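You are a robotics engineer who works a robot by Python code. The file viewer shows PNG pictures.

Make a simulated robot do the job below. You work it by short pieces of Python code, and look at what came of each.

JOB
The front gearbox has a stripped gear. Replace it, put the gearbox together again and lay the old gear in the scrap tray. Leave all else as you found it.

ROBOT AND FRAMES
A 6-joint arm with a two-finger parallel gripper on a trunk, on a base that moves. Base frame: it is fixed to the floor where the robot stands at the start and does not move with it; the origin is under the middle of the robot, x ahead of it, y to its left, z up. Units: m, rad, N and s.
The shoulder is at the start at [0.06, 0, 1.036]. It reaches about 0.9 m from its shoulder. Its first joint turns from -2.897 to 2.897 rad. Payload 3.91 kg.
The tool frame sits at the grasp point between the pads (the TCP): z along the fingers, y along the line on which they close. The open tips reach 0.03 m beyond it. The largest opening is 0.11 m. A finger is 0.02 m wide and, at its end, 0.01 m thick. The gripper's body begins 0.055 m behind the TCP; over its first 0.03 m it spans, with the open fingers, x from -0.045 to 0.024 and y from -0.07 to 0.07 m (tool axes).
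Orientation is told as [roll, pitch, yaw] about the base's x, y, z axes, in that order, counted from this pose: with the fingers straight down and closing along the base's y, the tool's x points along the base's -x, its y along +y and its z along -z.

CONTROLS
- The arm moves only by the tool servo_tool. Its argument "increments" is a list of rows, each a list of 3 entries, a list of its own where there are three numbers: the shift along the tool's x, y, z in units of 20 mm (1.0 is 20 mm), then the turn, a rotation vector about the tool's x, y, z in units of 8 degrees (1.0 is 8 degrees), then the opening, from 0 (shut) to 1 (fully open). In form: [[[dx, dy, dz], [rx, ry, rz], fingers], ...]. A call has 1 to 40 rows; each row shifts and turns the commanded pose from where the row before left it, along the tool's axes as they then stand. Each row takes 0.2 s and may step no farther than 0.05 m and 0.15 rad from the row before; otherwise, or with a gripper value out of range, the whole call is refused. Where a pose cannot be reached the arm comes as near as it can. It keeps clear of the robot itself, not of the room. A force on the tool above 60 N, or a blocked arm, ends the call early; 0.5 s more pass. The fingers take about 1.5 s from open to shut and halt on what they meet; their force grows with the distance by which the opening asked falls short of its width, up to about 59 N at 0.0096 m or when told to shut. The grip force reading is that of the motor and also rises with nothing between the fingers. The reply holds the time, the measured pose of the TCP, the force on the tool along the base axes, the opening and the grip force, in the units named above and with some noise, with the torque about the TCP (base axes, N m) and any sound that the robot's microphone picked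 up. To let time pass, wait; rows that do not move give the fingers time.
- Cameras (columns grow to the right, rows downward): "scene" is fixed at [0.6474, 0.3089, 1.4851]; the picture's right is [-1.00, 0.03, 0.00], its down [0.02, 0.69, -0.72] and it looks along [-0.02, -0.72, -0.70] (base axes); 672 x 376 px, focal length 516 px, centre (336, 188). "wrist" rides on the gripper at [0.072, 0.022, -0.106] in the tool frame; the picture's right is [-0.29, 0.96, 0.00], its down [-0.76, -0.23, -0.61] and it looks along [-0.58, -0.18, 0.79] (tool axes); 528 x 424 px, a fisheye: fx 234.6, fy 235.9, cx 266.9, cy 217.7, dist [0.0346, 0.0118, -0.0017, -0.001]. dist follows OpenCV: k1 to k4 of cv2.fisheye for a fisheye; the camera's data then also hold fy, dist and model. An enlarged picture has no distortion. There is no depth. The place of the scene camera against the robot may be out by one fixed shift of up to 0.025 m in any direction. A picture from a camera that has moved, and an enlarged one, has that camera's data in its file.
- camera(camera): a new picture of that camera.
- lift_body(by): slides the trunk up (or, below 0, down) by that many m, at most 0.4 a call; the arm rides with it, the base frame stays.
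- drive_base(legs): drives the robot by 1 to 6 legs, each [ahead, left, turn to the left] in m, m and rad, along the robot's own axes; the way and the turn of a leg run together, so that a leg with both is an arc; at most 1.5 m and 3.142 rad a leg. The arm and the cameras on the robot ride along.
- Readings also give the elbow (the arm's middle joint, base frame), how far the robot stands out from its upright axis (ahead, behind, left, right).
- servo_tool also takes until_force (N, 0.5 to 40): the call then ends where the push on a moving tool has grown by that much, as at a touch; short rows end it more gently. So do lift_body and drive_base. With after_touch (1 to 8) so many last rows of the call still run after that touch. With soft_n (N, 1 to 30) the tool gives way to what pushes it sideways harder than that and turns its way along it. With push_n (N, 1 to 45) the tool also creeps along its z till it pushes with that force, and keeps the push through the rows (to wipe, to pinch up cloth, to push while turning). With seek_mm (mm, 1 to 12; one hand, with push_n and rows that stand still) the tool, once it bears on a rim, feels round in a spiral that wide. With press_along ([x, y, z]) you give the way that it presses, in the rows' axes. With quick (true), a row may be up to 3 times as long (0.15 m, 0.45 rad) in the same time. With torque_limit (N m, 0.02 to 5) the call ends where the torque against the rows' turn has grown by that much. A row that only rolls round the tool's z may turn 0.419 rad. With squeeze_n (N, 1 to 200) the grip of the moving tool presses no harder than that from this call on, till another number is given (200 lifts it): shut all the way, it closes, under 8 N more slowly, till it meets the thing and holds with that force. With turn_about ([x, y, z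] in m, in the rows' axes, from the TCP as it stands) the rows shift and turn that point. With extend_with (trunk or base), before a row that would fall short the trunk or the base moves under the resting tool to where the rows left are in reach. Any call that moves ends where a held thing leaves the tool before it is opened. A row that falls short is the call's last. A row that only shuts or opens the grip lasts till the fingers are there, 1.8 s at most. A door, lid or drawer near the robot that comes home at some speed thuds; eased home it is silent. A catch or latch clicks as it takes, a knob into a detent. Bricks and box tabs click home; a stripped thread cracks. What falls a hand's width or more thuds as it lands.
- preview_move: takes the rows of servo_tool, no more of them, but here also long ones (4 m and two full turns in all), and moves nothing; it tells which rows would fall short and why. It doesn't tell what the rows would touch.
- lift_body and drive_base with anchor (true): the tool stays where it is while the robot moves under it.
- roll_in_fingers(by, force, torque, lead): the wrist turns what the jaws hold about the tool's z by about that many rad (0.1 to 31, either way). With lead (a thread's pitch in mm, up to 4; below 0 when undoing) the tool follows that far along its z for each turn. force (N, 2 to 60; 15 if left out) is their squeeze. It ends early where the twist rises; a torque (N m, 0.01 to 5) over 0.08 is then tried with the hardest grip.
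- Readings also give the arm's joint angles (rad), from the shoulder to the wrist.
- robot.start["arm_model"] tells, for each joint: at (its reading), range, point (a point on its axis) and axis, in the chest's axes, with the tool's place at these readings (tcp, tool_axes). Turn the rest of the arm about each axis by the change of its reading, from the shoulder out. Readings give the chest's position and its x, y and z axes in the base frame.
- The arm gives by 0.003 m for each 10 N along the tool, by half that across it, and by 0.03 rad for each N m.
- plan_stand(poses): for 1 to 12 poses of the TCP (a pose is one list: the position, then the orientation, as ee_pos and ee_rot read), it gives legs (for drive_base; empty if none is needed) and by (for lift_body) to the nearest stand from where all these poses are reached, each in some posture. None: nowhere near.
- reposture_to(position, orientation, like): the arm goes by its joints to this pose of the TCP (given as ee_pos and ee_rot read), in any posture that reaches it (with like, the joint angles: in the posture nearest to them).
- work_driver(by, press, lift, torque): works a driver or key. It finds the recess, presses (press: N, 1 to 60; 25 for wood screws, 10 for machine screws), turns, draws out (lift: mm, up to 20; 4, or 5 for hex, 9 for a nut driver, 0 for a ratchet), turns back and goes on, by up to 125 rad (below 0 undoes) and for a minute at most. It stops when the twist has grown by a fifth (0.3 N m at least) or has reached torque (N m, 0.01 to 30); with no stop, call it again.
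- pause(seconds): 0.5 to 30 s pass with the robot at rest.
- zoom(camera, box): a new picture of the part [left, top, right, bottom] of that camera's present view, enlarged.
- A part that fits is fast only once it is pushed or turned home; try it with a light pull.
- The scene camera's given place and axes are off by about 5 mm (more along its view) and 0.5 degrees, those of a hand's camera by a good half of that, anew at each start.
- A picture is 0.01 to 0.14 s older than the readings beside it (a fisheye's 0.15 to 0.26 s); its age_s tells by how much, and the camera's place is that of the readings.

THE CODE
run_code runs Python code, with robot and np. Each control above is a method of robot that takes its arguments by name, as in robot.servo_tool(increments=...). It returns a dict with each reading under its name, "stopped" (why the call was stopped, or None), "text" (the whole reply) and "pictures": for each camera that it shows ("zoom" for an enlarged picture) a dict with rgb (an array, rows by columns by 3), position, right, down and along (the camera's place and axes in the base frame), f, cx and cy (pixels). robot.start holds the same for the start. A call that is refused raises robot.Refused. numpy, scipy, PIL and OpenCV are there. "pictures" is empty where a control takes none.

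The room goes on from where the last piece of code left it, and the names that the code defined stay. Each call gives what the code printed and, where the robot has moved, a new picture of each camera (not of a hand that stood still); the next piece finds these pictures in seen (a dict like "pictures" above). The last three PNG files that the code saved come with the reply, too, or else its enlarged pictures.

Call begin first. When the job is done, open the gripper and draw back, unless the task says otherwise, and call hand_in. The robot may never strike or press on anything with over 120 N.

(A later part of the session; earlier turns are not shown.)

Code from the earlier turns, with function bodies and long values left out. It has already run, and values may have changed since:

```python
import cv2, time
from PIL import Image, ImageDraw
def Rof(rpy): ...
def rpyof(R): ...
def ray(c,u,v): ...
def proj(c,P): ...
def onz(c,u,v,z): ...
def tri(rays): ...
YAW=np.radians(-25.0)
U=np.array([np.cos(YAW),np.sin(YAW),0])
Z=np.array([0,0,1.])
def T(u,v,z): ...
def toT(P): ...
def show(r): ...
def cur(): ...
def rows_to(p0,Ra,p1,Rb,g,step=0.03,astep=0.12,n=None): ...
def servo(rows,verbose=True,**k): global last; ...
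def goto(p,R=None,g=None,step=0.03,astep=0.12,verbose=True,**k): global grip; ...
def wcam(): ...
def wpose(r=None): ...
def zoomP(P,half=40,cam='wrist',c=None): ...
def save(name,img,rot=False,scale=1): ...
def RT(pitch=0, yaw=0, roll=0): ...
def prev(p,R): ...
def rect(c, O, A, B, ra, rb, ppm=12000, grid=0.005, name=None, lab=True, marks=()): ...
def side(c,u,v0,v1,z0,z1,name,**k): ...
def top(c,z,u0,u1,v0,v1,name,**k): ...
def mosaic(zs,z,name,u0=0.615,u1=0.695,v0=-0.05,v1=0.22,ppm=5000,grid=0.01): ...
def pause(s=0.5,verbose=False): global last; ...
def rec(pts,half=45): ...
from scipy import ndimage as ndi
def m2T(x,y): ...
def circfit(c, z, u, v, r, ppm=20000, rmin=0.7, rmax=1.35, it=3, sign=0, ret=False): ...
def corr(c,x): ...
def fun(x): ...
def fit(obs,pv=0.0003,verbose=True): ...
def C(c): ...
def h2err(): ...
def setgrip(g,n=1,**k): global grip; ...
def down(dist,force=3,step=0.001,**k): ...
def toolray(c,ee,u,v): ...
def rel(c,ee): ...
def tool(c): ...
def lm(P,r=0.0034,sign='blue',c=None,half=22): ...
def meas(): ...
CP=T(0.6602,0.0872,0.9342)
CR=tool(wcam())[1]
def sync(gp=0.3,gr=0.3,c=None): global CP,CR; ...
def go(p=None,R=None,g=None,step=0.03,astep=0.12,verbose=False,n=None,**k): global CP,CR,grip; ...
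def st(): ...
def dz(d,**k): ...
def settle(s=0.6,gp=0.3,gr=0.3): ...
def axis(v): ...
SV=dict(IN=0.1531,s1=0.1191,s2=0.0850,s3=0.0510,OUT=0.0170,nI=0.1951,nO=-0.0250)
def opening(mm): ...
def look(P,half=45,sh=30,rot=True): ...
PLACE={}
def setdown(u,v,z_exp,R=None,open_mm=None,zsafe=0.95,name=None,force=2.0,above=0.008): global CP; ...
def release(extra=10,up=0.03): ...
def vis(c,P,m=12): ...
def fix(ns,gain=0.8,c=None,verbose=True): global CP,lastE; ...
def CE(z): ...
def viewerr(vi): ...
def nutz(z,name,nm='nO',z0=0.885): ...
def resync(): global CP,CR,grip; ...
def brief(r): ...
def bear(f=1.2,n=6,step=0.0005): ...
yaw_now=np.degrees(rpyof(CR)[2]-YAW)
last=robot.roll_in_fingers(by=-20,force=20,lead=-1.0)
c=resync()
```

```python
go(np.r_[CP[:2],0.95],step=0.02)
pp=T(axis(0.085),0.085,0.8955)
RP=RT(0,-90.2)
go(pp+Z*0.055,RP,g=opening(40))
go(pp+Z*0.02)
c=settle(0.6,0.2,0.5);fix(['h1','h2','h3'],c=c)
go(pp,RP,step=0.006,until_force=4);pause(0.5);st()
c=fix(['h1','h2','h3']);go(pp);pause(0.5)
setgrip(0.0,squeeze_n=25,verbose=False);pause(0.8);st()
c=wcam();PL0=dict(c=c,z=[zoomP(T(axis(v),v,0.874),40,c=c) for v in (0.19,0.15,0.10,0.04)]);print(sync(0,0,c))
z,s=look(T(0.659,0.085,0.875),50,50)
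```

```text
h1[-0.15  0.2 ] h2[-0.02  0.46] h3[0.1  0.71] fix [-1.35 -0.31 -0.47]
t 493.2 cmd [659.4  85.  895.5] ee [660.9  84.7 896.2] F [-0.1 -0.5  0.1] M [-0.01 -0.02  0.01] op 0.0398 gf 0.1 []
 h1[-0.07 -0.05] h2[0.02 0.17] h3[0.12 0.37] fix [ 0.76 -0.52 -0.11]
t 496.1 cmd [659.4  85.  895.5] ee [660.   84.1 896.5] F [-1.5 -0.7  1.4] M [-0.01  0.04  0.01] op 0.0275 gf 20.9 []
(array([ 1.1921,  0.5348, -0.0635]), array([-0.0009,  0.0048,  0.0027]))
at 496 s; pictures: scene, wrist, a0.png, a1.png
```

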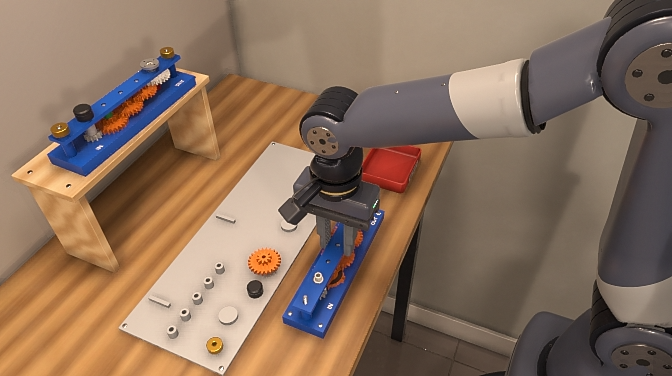

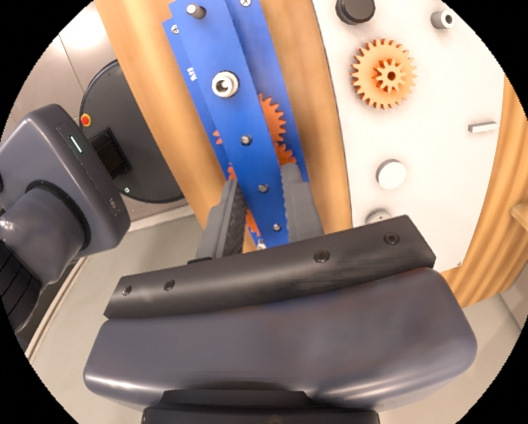

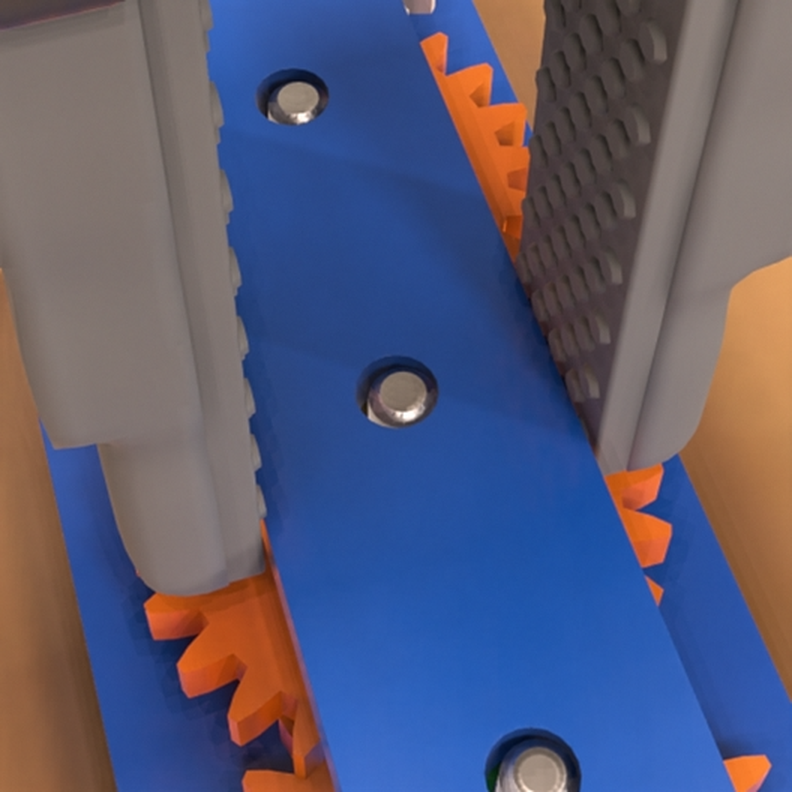

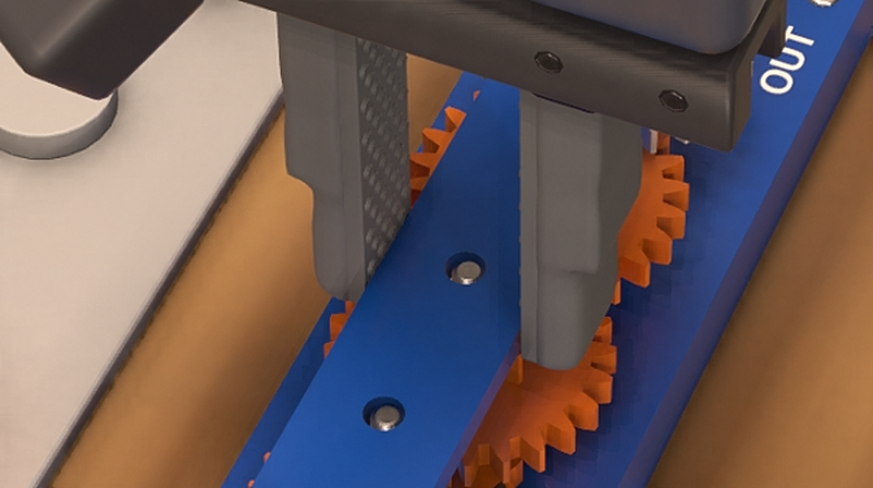

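```python
go(CP-U*0.0004);pause(0.5);st()
for i in range(4):
    r=dz(0.002 if i<3 else 0.004,step=0.001,until_force=6);pause(0.5);st()
    if r['stopped']: break
z,s=look(T(0.659,0.14,0.875),70,70)
```

```text
t 497.0 cmd [659.   85.  895.5] ee [659.5  84.1 897. ] F [0.2 0.1 0.1] M [ 0.03 -0.02 -0.01] op 0.0275 gf 20.5 []
t 498.3 cmd [659.   85.  897.5] ee [659.7  85.3 897.8] F [ 0.2  0.1 -0. ] M [-0.03 -0.01  0.  ] op 0.0275 gf 21.4 []
t 499.6 cmd [659.   85.  899.5] ee [659.3  85.3 899.5] F [ 0.1 -0.2 -0.3] M [-0.04 -0.01  0.02] op 0.0275 gf 20.6 []
t 501.1 cmd [659.   85.  901.5] ee [660.   85.9 901. ] F [ 0.4  0.1 -0.3] M [-0.04  0.01  0.01] op 0.0275 gf 21.1 []
t 502.8 cmd [659.   85.  905.5] ee [659.8  85.4 905.6] F [-0.2  0.3 -0.4] M [-0.01  0.    0.03] op 0.0275 gf 20.5 []
at 503 s; pictures: scene, wrist, a0.png, a1.png
```

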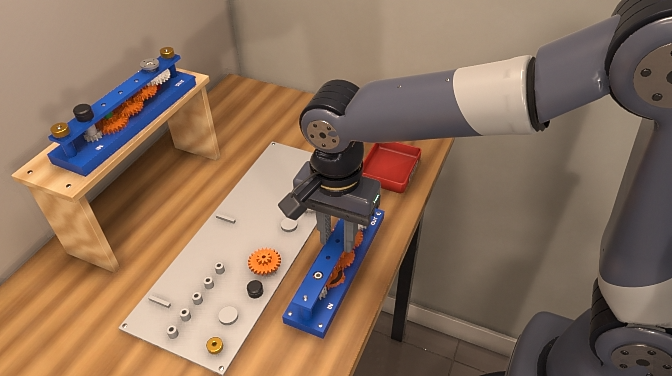

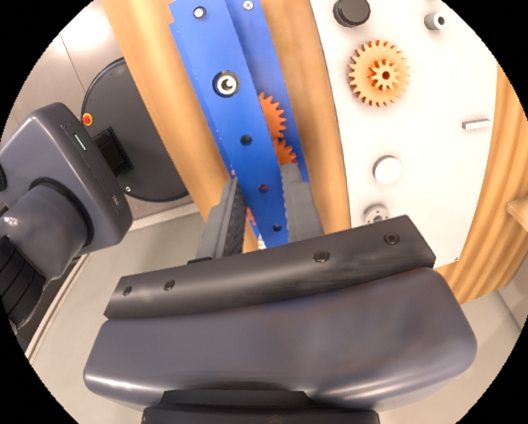

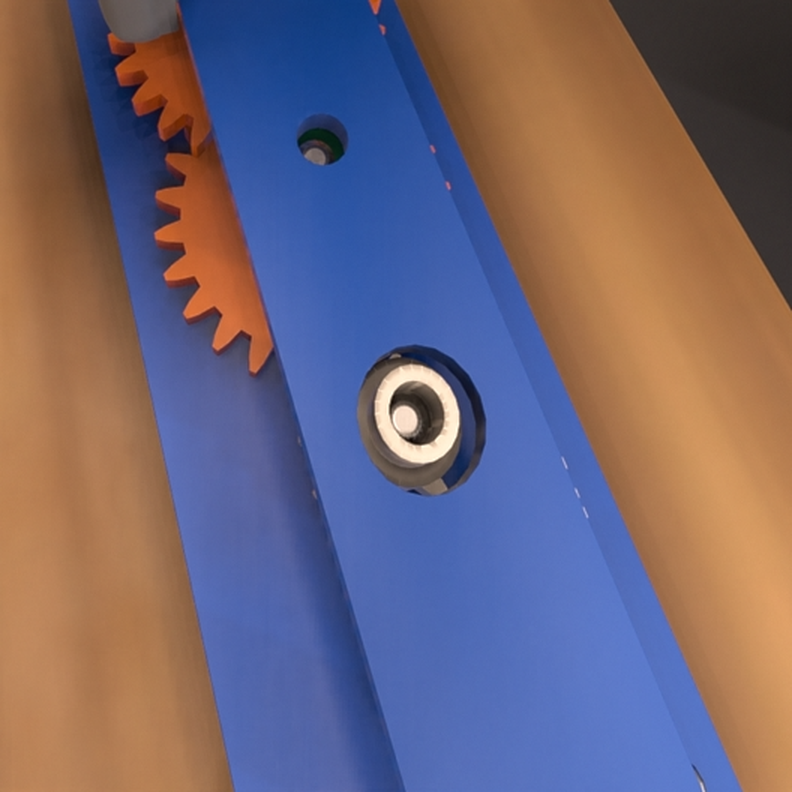

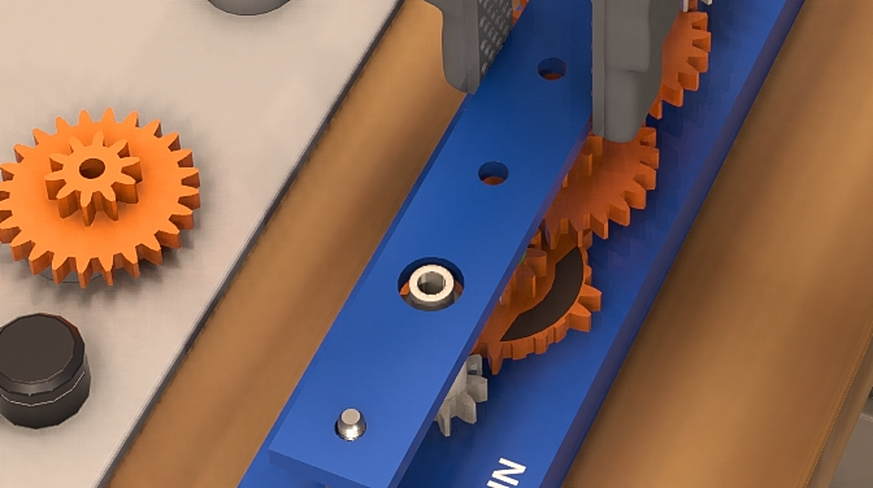

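```python
def snap(vs,z,half=40):
    c=wcam();return dict(c=c,z=[zoomP(T(axis(v),v,z),half,c=c) for v in vs],CP=CP.copy(),CR=CR.copy())
PL1=snap((0.19,0.15,0.10,0.04),0.884)
dz(0.006,step=0.001,until_force=5);pause(0.6);st();PL2=snap((0.19,0.15,0.10,0.04),0.888)
dz(0.006,step=0.001,until_force=5);pause(0.6);st();PL3=snap((0.19,0.15,0.10,0.04),0.894)
dz(0.03,step=0.01);pause(0.5);st()
p0,R0_=CP,CR
print(robot.preview_move(increments=rows_to(CP,CR,T(0.869,0.160,0.95),RP,0.0)+rows_to(T(0.869,0.16,0.95),RP,T(0.869,0.160,0.86),RP,0.0))['text'])
go(T(0.869,0.160,0.95),RP,step=0.02);go(T(0.869,0.160,0.885),step=0.015);c=settle(0.6,0.5,0.3);st()
z=C(zoomP(T(0.869,0.252,0.84),50,c=c));top(z,0.8335,0.82,0.92,0.20,0.30,'a0.png',ppm=7000,grid=0.01);
```

```text
t 505.3 cmd [659.   85.  911.5] ee [658.5  85.5 913.5] F [-0.4 -0.5 -0.6] M [-0.   -0.01  0.03] op 0.0275 gf 20.9 []
t 507.7 cmd [659.   85.  917.5] ee [660.1  84.1 918.8] F [-0.1  0.1 -0.4] M [-0.01 -0.    0.02] op 0.0275 gf 20.8 []
t 509.4 cmd [659.   85.  947.5] ee [659.3  84.6 948.2] F [-0.1 -0.  -0.8] M [-0.03  0.01 -0.06] op 0.0275 gf 21.2 []
every row is in reach
t 514.3 cmd [869.8 161.2 885.2] ee [870.7 160.9 884.9] F [ 0.  -0.2 -0.4] M [-0.03 -0.01 -0.04] op 0.0275 gf 21.0 []
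at 514 s; pictures: scene, wrist, a0.png
```

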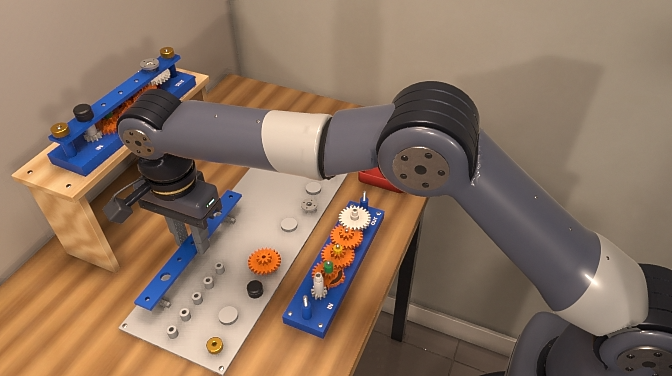

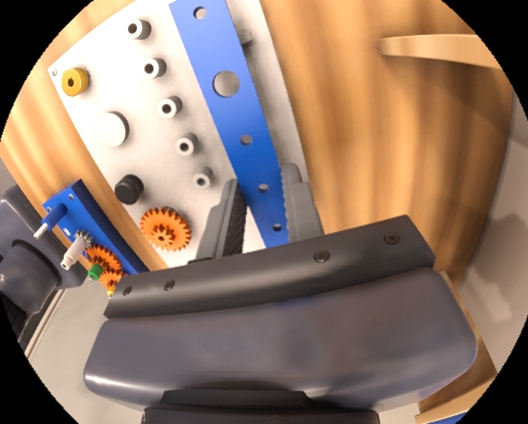

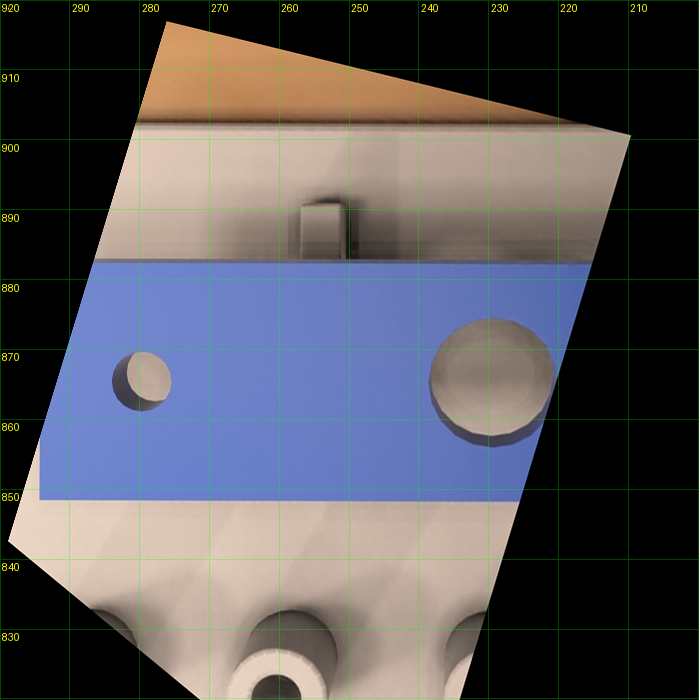

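```python
go(T(0.871,0.161,0.867),RP,step=0.005,until_force=4);pause(0.5);st()
dz(-0.010,step=0.0007,until_force=3);pause(0.5);st();print(bear(1.0));st()
PLACE['plate']=dict(p=CP.copy(),R=CR.copy());c=wcam();PLACE['plate']['c']=c
release(9,0.035)
go(np.r_[CP[:2],0.95],step=0.02)
go(T(0.68,0.085,0.95),RT(0,-90),g=opening(70));go(T(0.66,0.04,0.95));c=settle();fix(['sSW','sNW','sSE','sNE'],c=c)
G0=[CE(zoomP(T(0.659,v,0.86),45,c=c)) for v in (0.14,0.085,0.03)]
for i,z in enumerate(G0): save(f'a{i}.png',z['rgb'],rot=True,scale=1.5)
```

```text
t 516.1 cmd [871. 161. 867.] ee [872.2 159.3 868.1] F [ 0.2 -0.2 -0.6] M [-0.01 -0.03 -0.01] op 0.0275 gf 21.1 []
t 519.0 cmd [871.  161.  861.3] ee [872.7 159.7 861.3] F [ 0.1  0.4 -0.6] M [-0.   -0.04 -0.05] op 0.0275 gf 21.0 ["stopped in row 12: the force on the tool changed by as much as was asked; the commanded pose now lies on the row's line, as far along as the tool got"]
t 519.5 cmd [871.  161.  861.3] ee [872.7 159.7 861.3] F [ 0.  -0.1 -0.6] M [ 0.02  0.01 -0.03] op 0.0275 gf 21.2 []
True
t 520.5 cmd [871.  161.  860.8] ee [871.3 159.7 862.1] F [-0.3  0.3  2.4] M [ 0.03 -0.02  0.03] op 0.0275 gf 21.2 []
t 521.6 cmd [871.  161.  860.8] ee [870.6 159.6 861.1] F [-0.1 -0.  -0.2] M [0.   0.01 0.01] op 0.0368 gf 0.0 []
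 sSE[0.14 0.24] sNE[-0.02  0.3 ] fix [-0.37 -0.88 -0.16]
at 528 s; pictures: scene, wrist, a0.png, a1.png, a2.png
```

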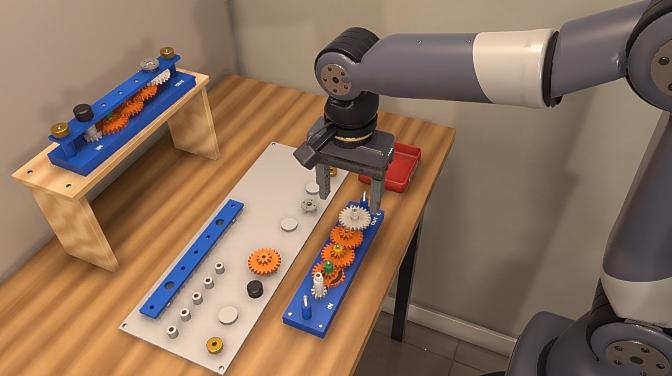

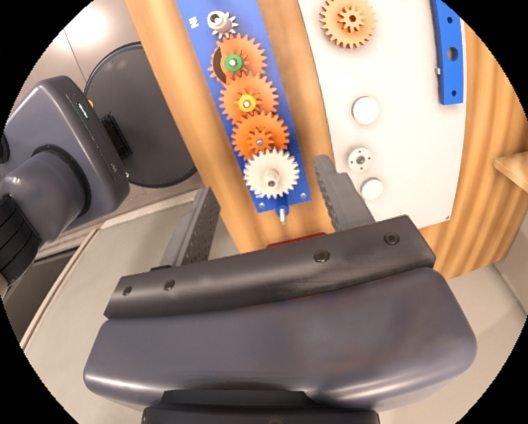

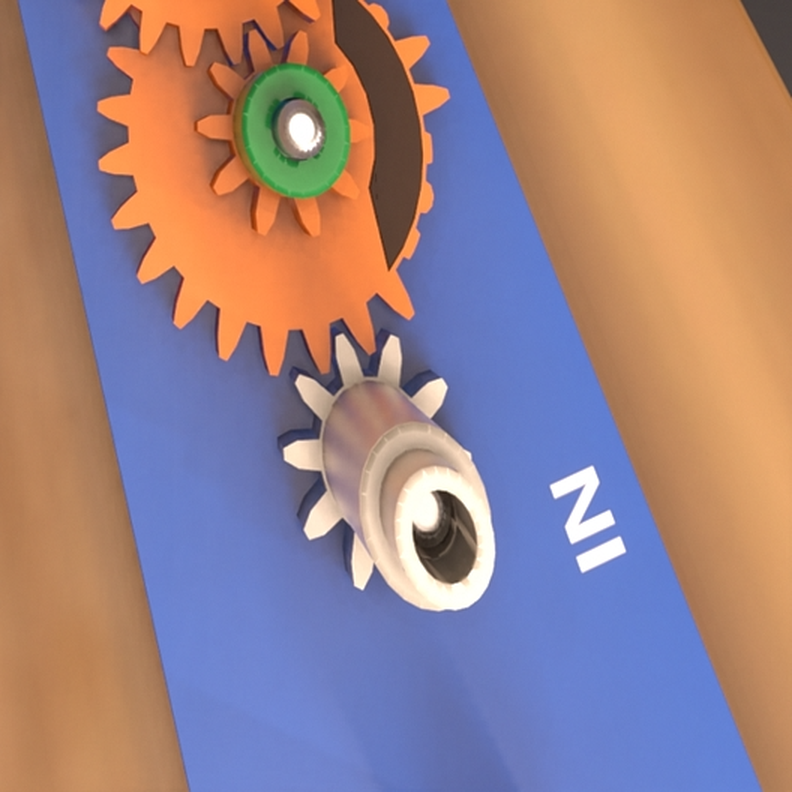

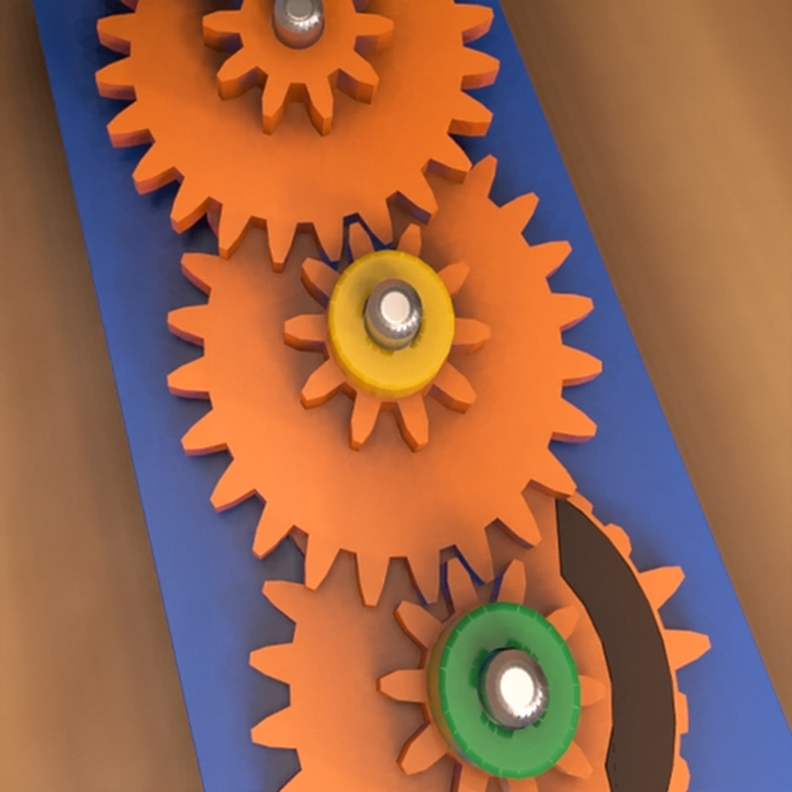

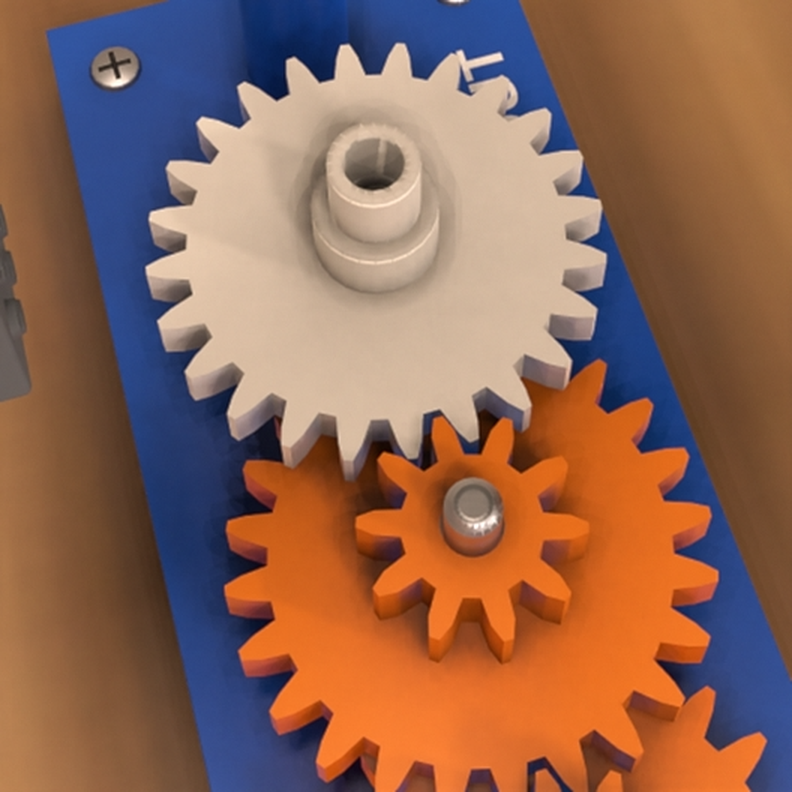

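```python
def gear_outline(N,ph,rr,rt,wr,wp,wt,rp=None):
    # angles measured counter-clockwise from U ; returns (n,2) in (u,v)
    if rp is None: rp=rt-0.002
    pts=[]
    for k in range(N):
        a=ph+2*np.pi*k/N
        for r,w in [(rr,-wr),(rp,-wp),(rt,-wt),(rt,wt),(rp,wp),(rr,wr)]:
            t=a+w/r; pts.append((r*np.cos(t),r*np.sin(t)))
    return np.array(pts)
top(G0[2],0.8665,0.625,0.695,-0.018,0.052,'a0.png',ppm=14000,marks=[(SV['OUT'],axis(SV['OUT']),0.026),(SV['OUT'],axis(SV['OUT']),0.0215)])
top(G0[2],0.8675,0.640,0.680,0.031,0.071,'a1.png',ppm=20000,marks=[(SV['s3'],axis(SV['s3']),0.012),(SV['s3'],axis(SV['s3']),0.0075)])
top(G0[1],0.8525,0.625,0.695,0.05,0.12,'a2.png',ppm=14000,marks=[(SV['s2'],axis(SV['s2']),0.026),(SV['s2'],axis(SV['s2']),0.0215)]);
```

```text
at 528 s; pictures: a0.png, a1.png, a2.png
```

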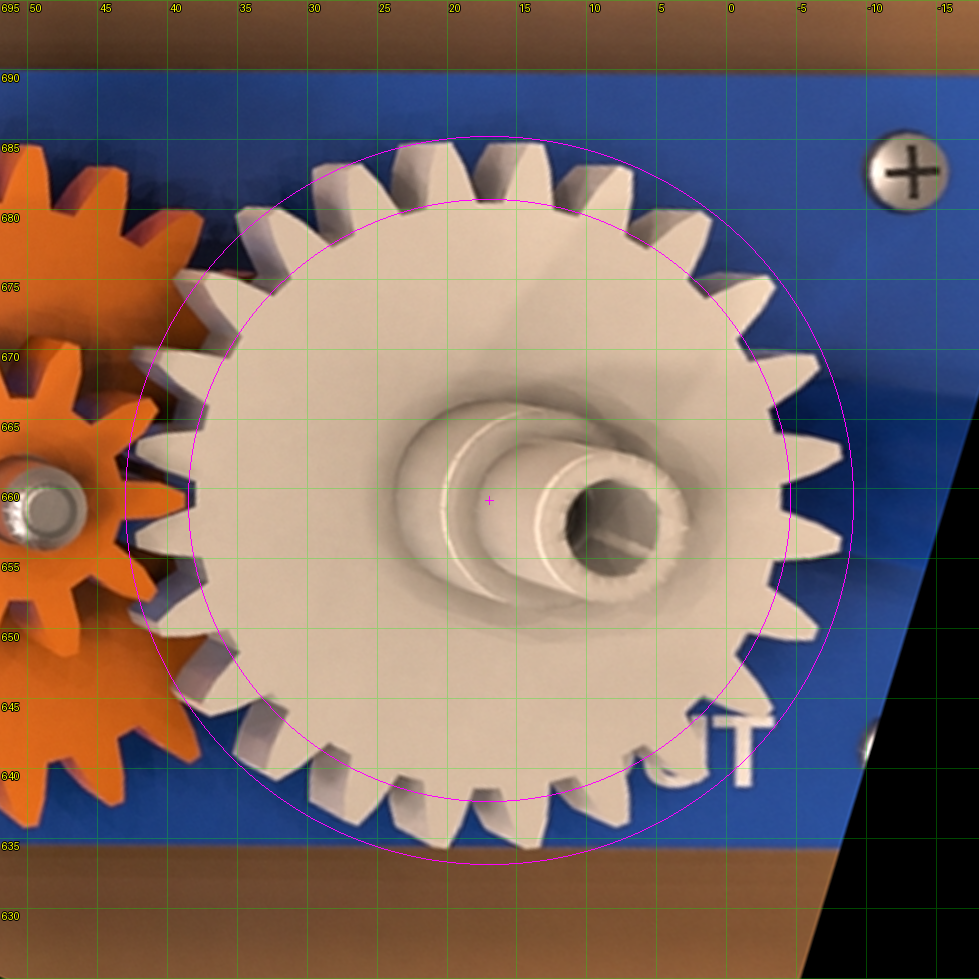

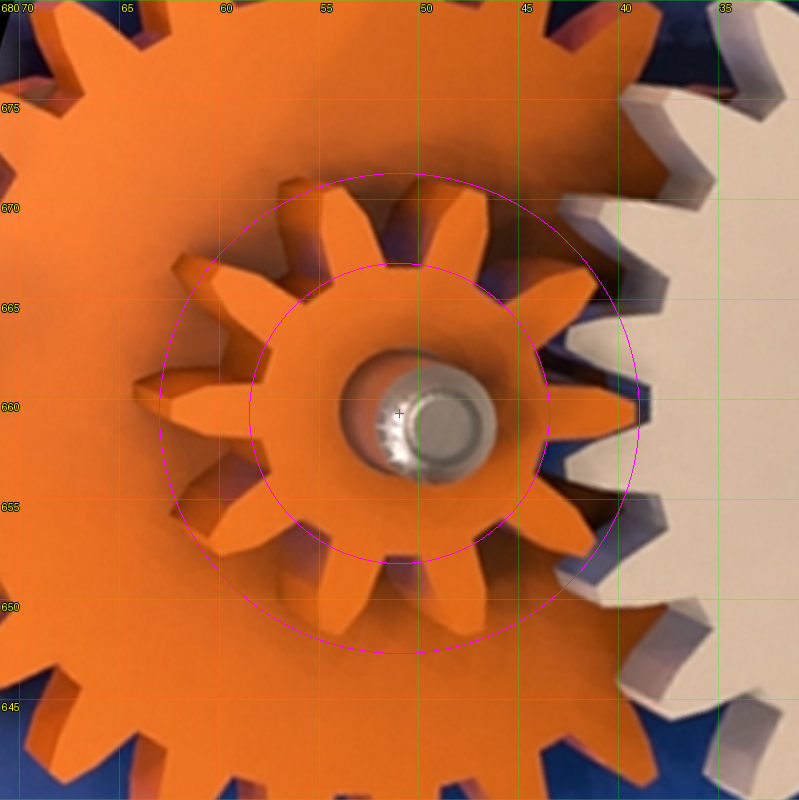

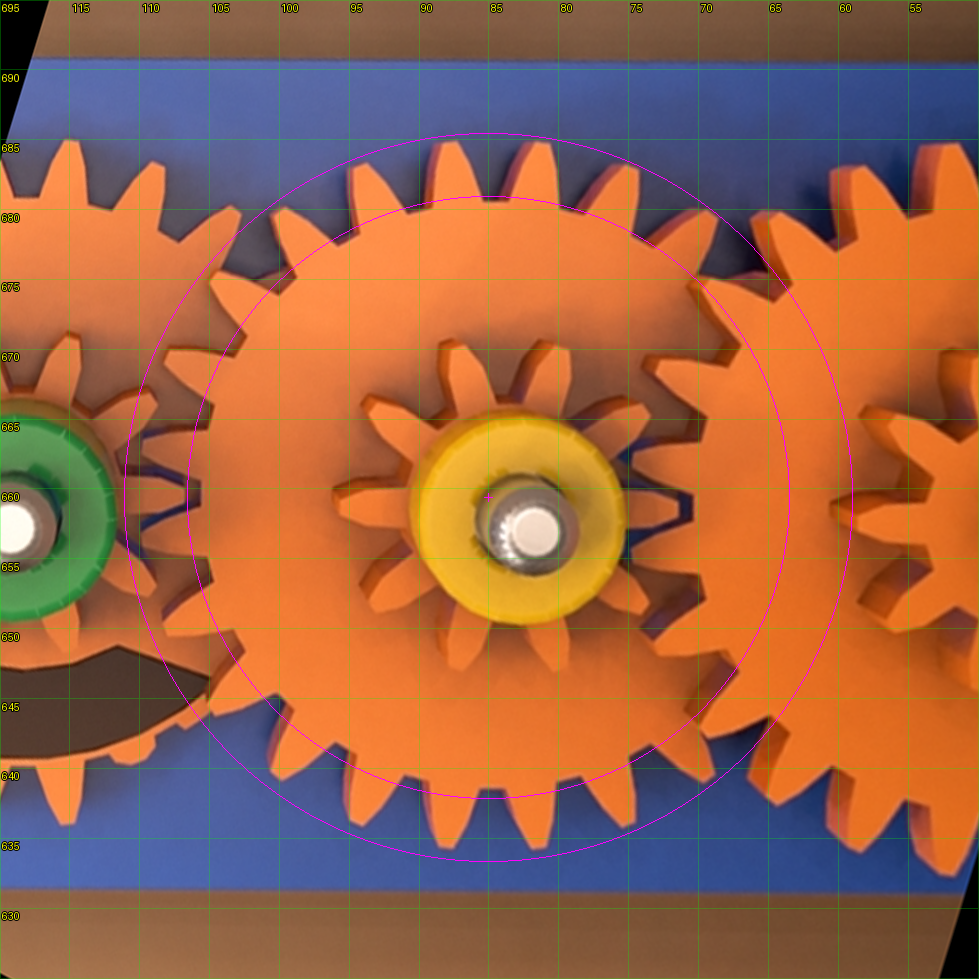

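```python
from scipy.optimize import minimize
GW=dict(N=24,prof=[(0.0210,0.00195),(0.0235,0.00140),(0.0255,0.00048)])
GP=dict(N=10,prof=[(0.0072,0.00135),(0.0100,0.00128),(0.0117,0.00045)])
def gpoly(G,ph=0):
    pts=[]
    for k in range(G['N']):
        a=ph+2*np.pi*k/G['N']; e=np.array([np.cos(a),np.sin(a)]); t=np.array([-e[1],e[0]])
        for r,w in [(r,-w) for r,w in G['prof']]+list(G['prof'][::-1]): pts.append(e*np.sqrt(r*r-w*w)+t*w)
    return np.array(pts)
def sample_poly(P,ds=0.0003):
    Q=np.roll(P,-1,0);pts=[];ns=[]
    for a,b in zip(P,Q):
        L=np.linalg.norm(b-a);n=max(1,int(L/ds));t=(b-a)/L
        for i in range(n): pts.append(a+(b-a)*(i+.5)/n);ns.append([t[1],-t[0]])
    return np.array(pts),np.array(ns)
def polyfit(c,z,u,v,P,N,ph0=None,srch=0.002,name=None,ppm=14000,fscale=False,mask=None):
    pts,ns=sample_poly(P);w=np.abs(P).max()+srch+0.002
    img0=top(c,z,u-w,u+w,v-w,v+w,None,ppm=ppm);n=img0.shape[0];s=2*w/(n-1)
    valid=ndi.binary_erosion(img0.sum(2)>0,iterations=8)
    img=np.log(img0.astype(float)+25)
    def mk(sig):
        gy=np.stack([ndi.gaussian_filter(img[...,i],sig,order=(1,0)) for i in range(3)],-1)*sig*valid[...,None]
        gx=np.stack([ndi.gaussian_filter(img[...,i],sig,order=(0,1)) for i in range(3)],-1)*sig*valid[...,None]
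        return gx.astype(np.float32),gy.astype(np.float32)
    def score(x,g):
        ca,sa=np.cos(x[2]),np.sin(x[2]);Rm=np.array([[ca,-sa],[sa,ca]]);sc=x[3] if len(x)>3 else 1
        q=pts@Rm.T*sc+x[:2];m=ns@Rm.T
        if mask is not None: k=mask(q);q=q[k];m=m[k]
        Y=((w-q[:,0])/s).astype(np.float32)[None];X=((w-q[:,1])/s).astype(np.float32)[None]
        gx=cv2.remap(g[0],X,Y,cv2.INTER_LINEAR)[0];gy=cv2.remap(g[1],X,Y,cv2.INTER_LINEAR)[0]
        d=np.linalg.norm(gy*m[:,:1]+gx*m[:,1:],axis=1)
        return np.tanh(d/0.12).mean()
    g=mk(2.5);best=[]
    per=2*np.pi/N if N else 0
    rmax=np.abs(P).max()
    phs=[0] if not N else (np.arange(-per/2,per/2,0.0004/rmax) if ph0 is None else ph0+np.arange(-per/5,per/5,0.0004/rmax))
    for du in np.arange(-srch,srch+1e-6,0.0004):
        for dv in np.arange(-srch,srch+1e-6,0.0004):
            for ph in phs: best.append((score(np.array([du,dv,ph]),g),du,dv,ph))
    best.sort(reverse=True);g=mk(1.3);res=[]
    for b in best[:4]:
        sc=np.array([1e-3,1e-3,1e-3/rmax]+([1e-3/rmax] if fscale else []));x0=np.array(list(b[1:])+([1.] if fscale else []))
        f=minimize(lambda y:-score(x0+y*sc,g),np.zeros(len(x0)),method='Nelder-Mead',options=dict(initial_simplex=np.vstack([np.zeros(len(x0)),0.15*np.eye(len(x0))]),xatol=0.005,fatol=1e-5))
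        res.append((f.fun,x0+f.x*sc))
    fv,x=min(res,key=lambda t:t[0])
    if name:
        im=Image.fromarray(img0);d=ImageDraw.Draw(im);ca,sa=np.cos(x[2]),np.sin(x[2]);q=P@np.array([[ca,-sa],[sa,ca]]).T*(x[3] if fscale else 1)+x[:2]
        d.line([((w-b)/s,(w-a)/s) for a,b in np.vstack([q,q[:1]])],fill=(0,255,0));im.save(name)
    return dict(u=u+x[0],v=v+x[1],ph=np.degrees(x[2]),sc=x[3] if fscale else 1,q=-fv)
def pr(d): print({k:round(float(v*(1000 if k in 'uv' else 1)),3) for k,v in d.items()})
PW=gpoly(GW,np.radians(7.5));PP=gpoly(GP,np.radians(18))   # phase 0 = a gap along U
t0=time.time()
pr(polyfit(G0[2],0.8665,axis(SV['OUT']),SV['OUT'],PW,24,name='a0.png',fscale=True))
pr(polyfit(G0[2],0.8675,axis(SV['s3']),SV['s3'],PP,10,name='a1.png',fscale=True,ppm=20000))
pr(polyfit(G0[2],0.8595,axis(SV['s3']),SV['s3'],PW,24,fscale=True))
pr(polyfit(G0[1],0.8525,axis(SV['s2']),SV['s2'],PW,24,fscale=True))
pr(polyfit(G0[1],0.8605,axis(SV['s2']),SV['s2'],PP,10,fscale=True))
pr(polyfit(G0[0],0.8455,axis(SV['s1']),SV['s1'],PW,24,fscale=True))
pr(polyfit(G0[0],0.8535,axis(SV['s1']),SV['s1'],PP,10,fscale=True))
pr(polyfit(G0[0],0.8465,axis(SV['IN']),SV['IN'],PP,10,name='a2.png',fscale=True,ppm=20000))
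print(time.time()-t0)
```

```text
{'u': 659.542, 'v': 17.042, 'ph': -0.337, 'sc': 0.999, 'q': 0.88}
{'u': 659.401, 'v': 50.808, 'ph': -0.355, 'sc': 1.003, 'q': 0.874}
{'u': 659.378, 'v': 50.732, 'ph': -0.342, 'sc': 1.0, 'q': 0.632}
{'u': 659.596, 'v': 84.621, 'ph': -0.333, 'sc': 1.0, 'q': 0.722}
{'u': 659.619, 'v': 84.669, 'ph': -0.338, 'sc': 1.0, 'q': 0.803}
{'u': 659.755, 'v': 118.488, 'ph': -0.33, 'sc': 1.002, 'q': 0.573}
{'u': 659.785, 'v': 118.463, 'ph': -0.292, 'sc': 1.004, 'q': 0.69}
{'u': 660.137, 'v': 152.454, 'ph': -0.088, 'sc': 1.009, 'q': 0.748}
6.352174758911133
at 528 s; pictures: a0.png, a1.png, a2.png
```

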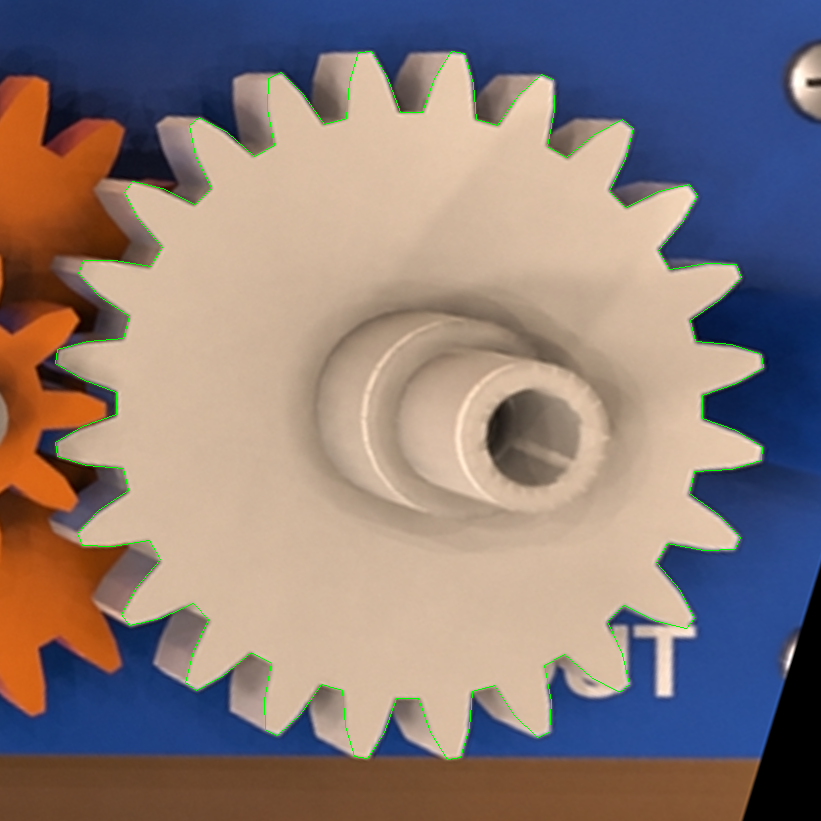

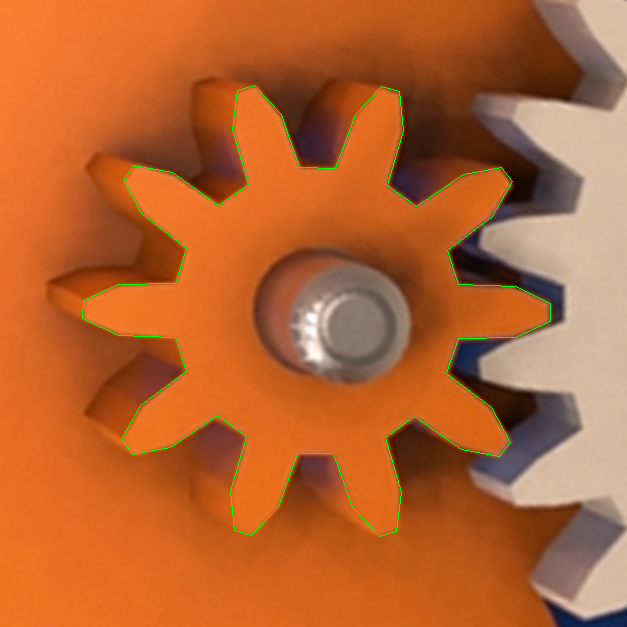

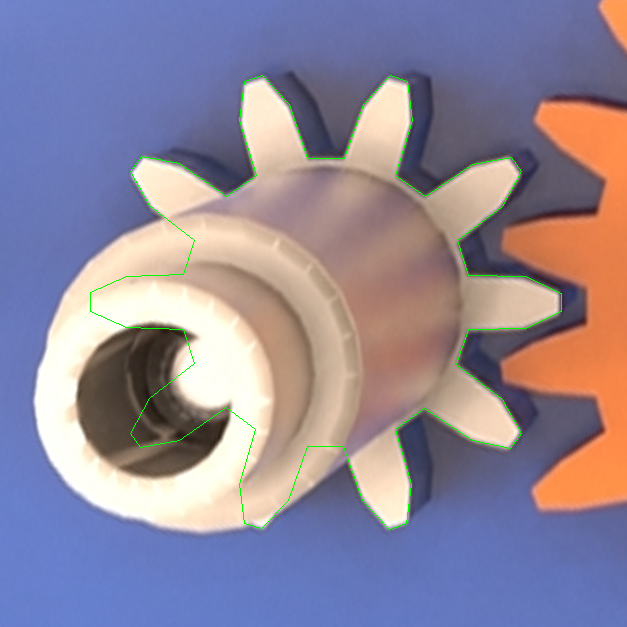

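```python
def axis(v): return 0.6594+(v-0.085)*0.0042
RG=RT(0,-90.25)
def centre_on(z,u,v,P=PW,N=24,half=50,gain=0.9,name=None,srch=0.0016):
    # makes the believed hand pose consistent with the part being at (u,v); returns the fit
    global CP
    c=wcam();zz=C(zoomP(T(u,v,z),half,c=c));f=polyfit(zz,z,u,v,P,N,name=name,srch=srch);pr(f)
    p,R=tool(c);d=p-T(f['u']-u,f['v']-v,0)-CP;d[2]*=0.4;CP=CP+gain*d;print('fix',np.round(toT(d)*1000,2))
    return f
def null(k=4.0,n=3,tol=0.8):
    for i in range(n):
        F=np.array(last['mean force']);F[2]=0
        if np.linalg.norm(F)<tol: break
        go(CP+F/k/1000);pause(0.6);st()
pg=T(axis(SV['OUT']),SV['OUT'],0.889)
go(pg+Z*0.04,RG,g=opening(62));settle(0.5,0.2,0.4)
go(pg+Z*0.015,RG,step=0.01);pause(0.6)
centre_on(0.8665,axis(SV['OUT']),SV['OUT'])
go(pg,RG,step=0.005,until_force=4);pause(0.6);st()
centre_on(0.8665,axis(SV['OUT']),SV['OUT'],name='a2.png');go(pg);pause(0.5)
setgrip(0.0,squeeze_n=15,verbose=False);pause(0.8);st();null()
z,s=look(T(0.659,0.017,0.866),55,40)
```

```text
{'u': 658.685, 'v': 17.378, 'ph': -0.218, 'sc': 1.0, 'q': 0.869}
fix [-0.07  0.16  0.58]
t 532.4 cmd [659.1  17.  889. ] ee [658.8  17.3 889.9] F [0.1 0.2 0.2] M [-0.02 -0.05  0.01] op 0.0626 gf 0.0 []
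{'u': 658.919, 'v': 17.112, 'ph': -0.27, 'sc': 1.0, 'q': 0.889}
fix [0.04 0.57 0.53]
t 535.4 cmd [659.1  17.  889. ] ee [658.9  17.5 889. ] F [-0.7  0.3 -0.3] M [-0.04  0.03 -0.01] op 0.0505 gf 10.1 []
t 536.4 cmd [658.9  17.1 889. ] ee [658.5  16.6 889.1] F [-0.2 -0.1 -0.1] M [ 0.04  0.01 -0.01] op 0.0505 gf 10.2 []
at 536 s; pictures: scene, wrist, a2.png, a0.png, a1.png
```

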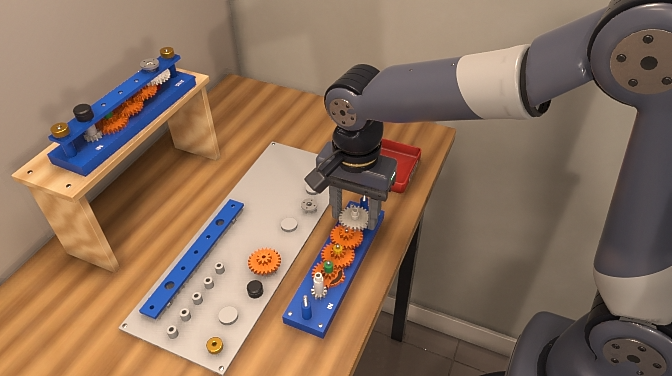

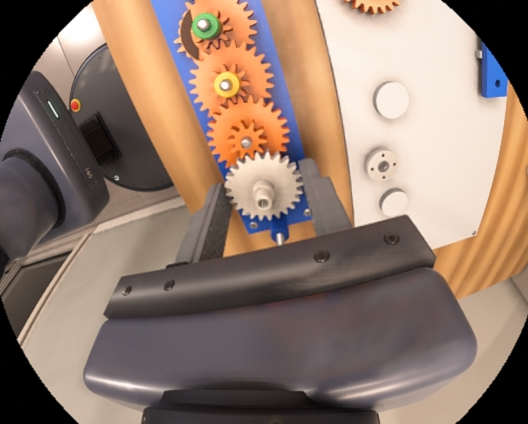

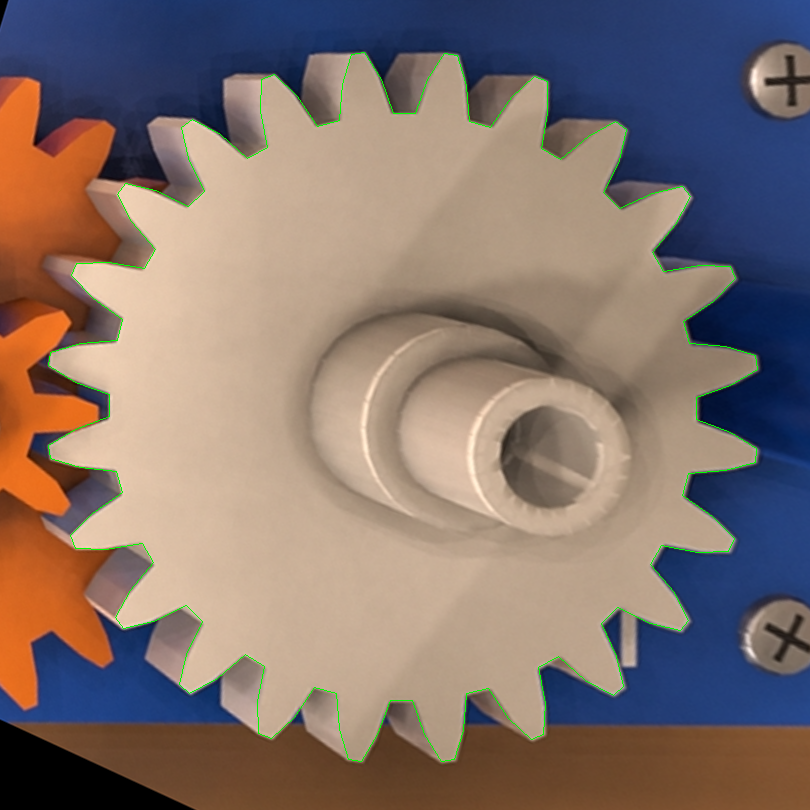

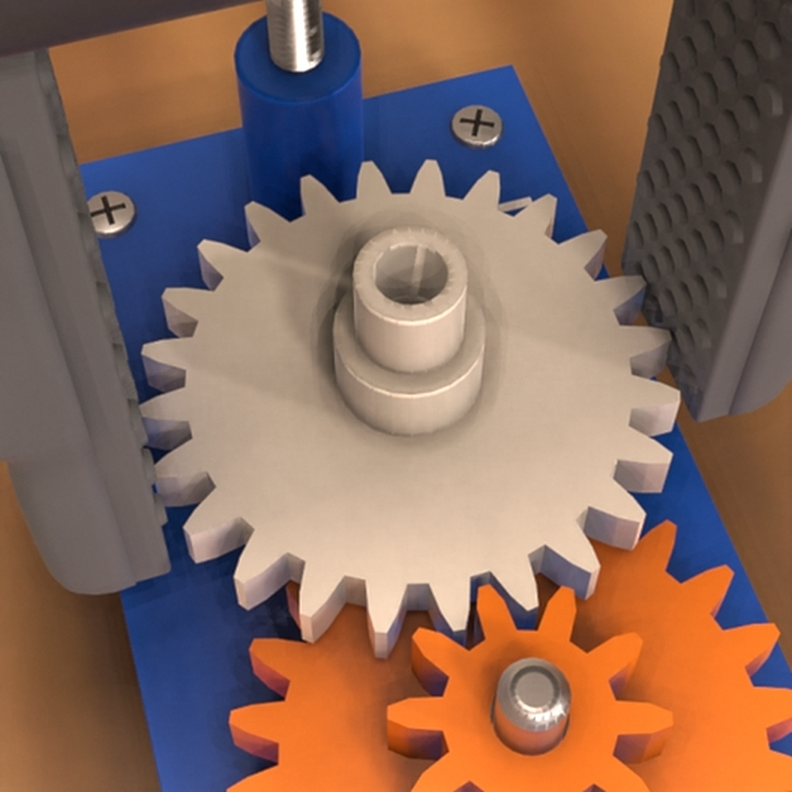

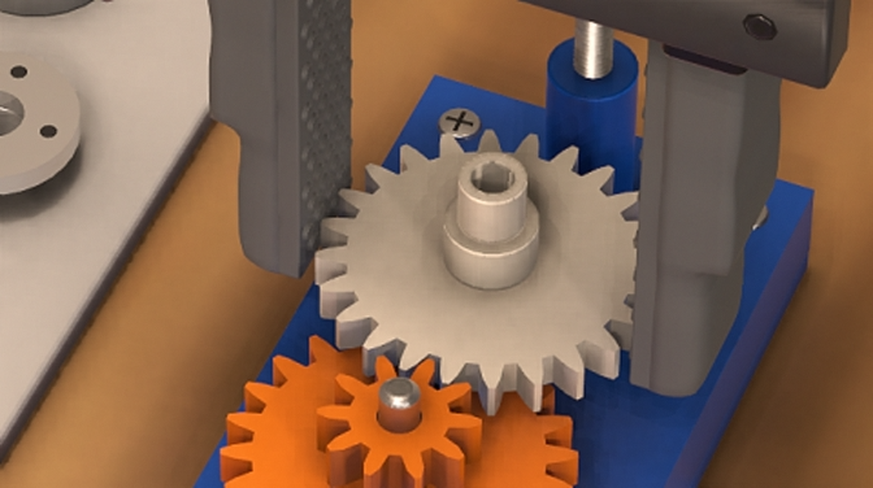

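```python
setgrip(0.0,squeeze_n=20,verbose=False)
def liftoff(total,step=0.004,f=4):
    d=0
    while d<total-1e-6:
        s=min(step,total-d);r=dz(s,step=0.001,until_force=f);pause(0.5);st();d+=s
        if r['stopped']: return False
    return True
ok=liftoff(0.016)
if ok:
    dz(0.035,step=0.01);pause(0.6);st()
z,s=look(T(0.659,0.017,0.866),55,45)
```

```text
t 538.7 cmd [658.9  17.1 893. ] ee [660.   16.2 892.9] F [-2.5  1.6 -2. ] M [0.04 0.05 0.  ] op 0.0506 gf 16.2 []
t 540.7 cmd [658.9  17.1 897. ] ee [658.3  16.6 897.9] F [-0.8  1.9 -0.7] M [0.1  0.08 0.  ] op 0.0503 gf 16.5 []
t 542.4 cmd [658.9  17.1 901. ] ee [659.   16.  901.2] F [-2.5  1.8 -1.3] M [0.02 0.03 0.01] op 0.0506 gf 16.9 []
t 544.2 cmd [658.9  17.1 905. ] ee [658.9  16.2 905.2] F [ 0.  -0.2 -0.2] M [ 0.01 -0.02  0.03] op 0.0504 gf 16.4 []
t 546.0 cmd [658.9  17.1 940. ] ee [659.9  17.  941.5] F [ 0.1 -0.3 -0.1] M [ 0.01 -0.02 -0.01] op 0.0504 gf 16.5 []
at 546 s; pictures: scene, wrist, a0.png, a1.png
```

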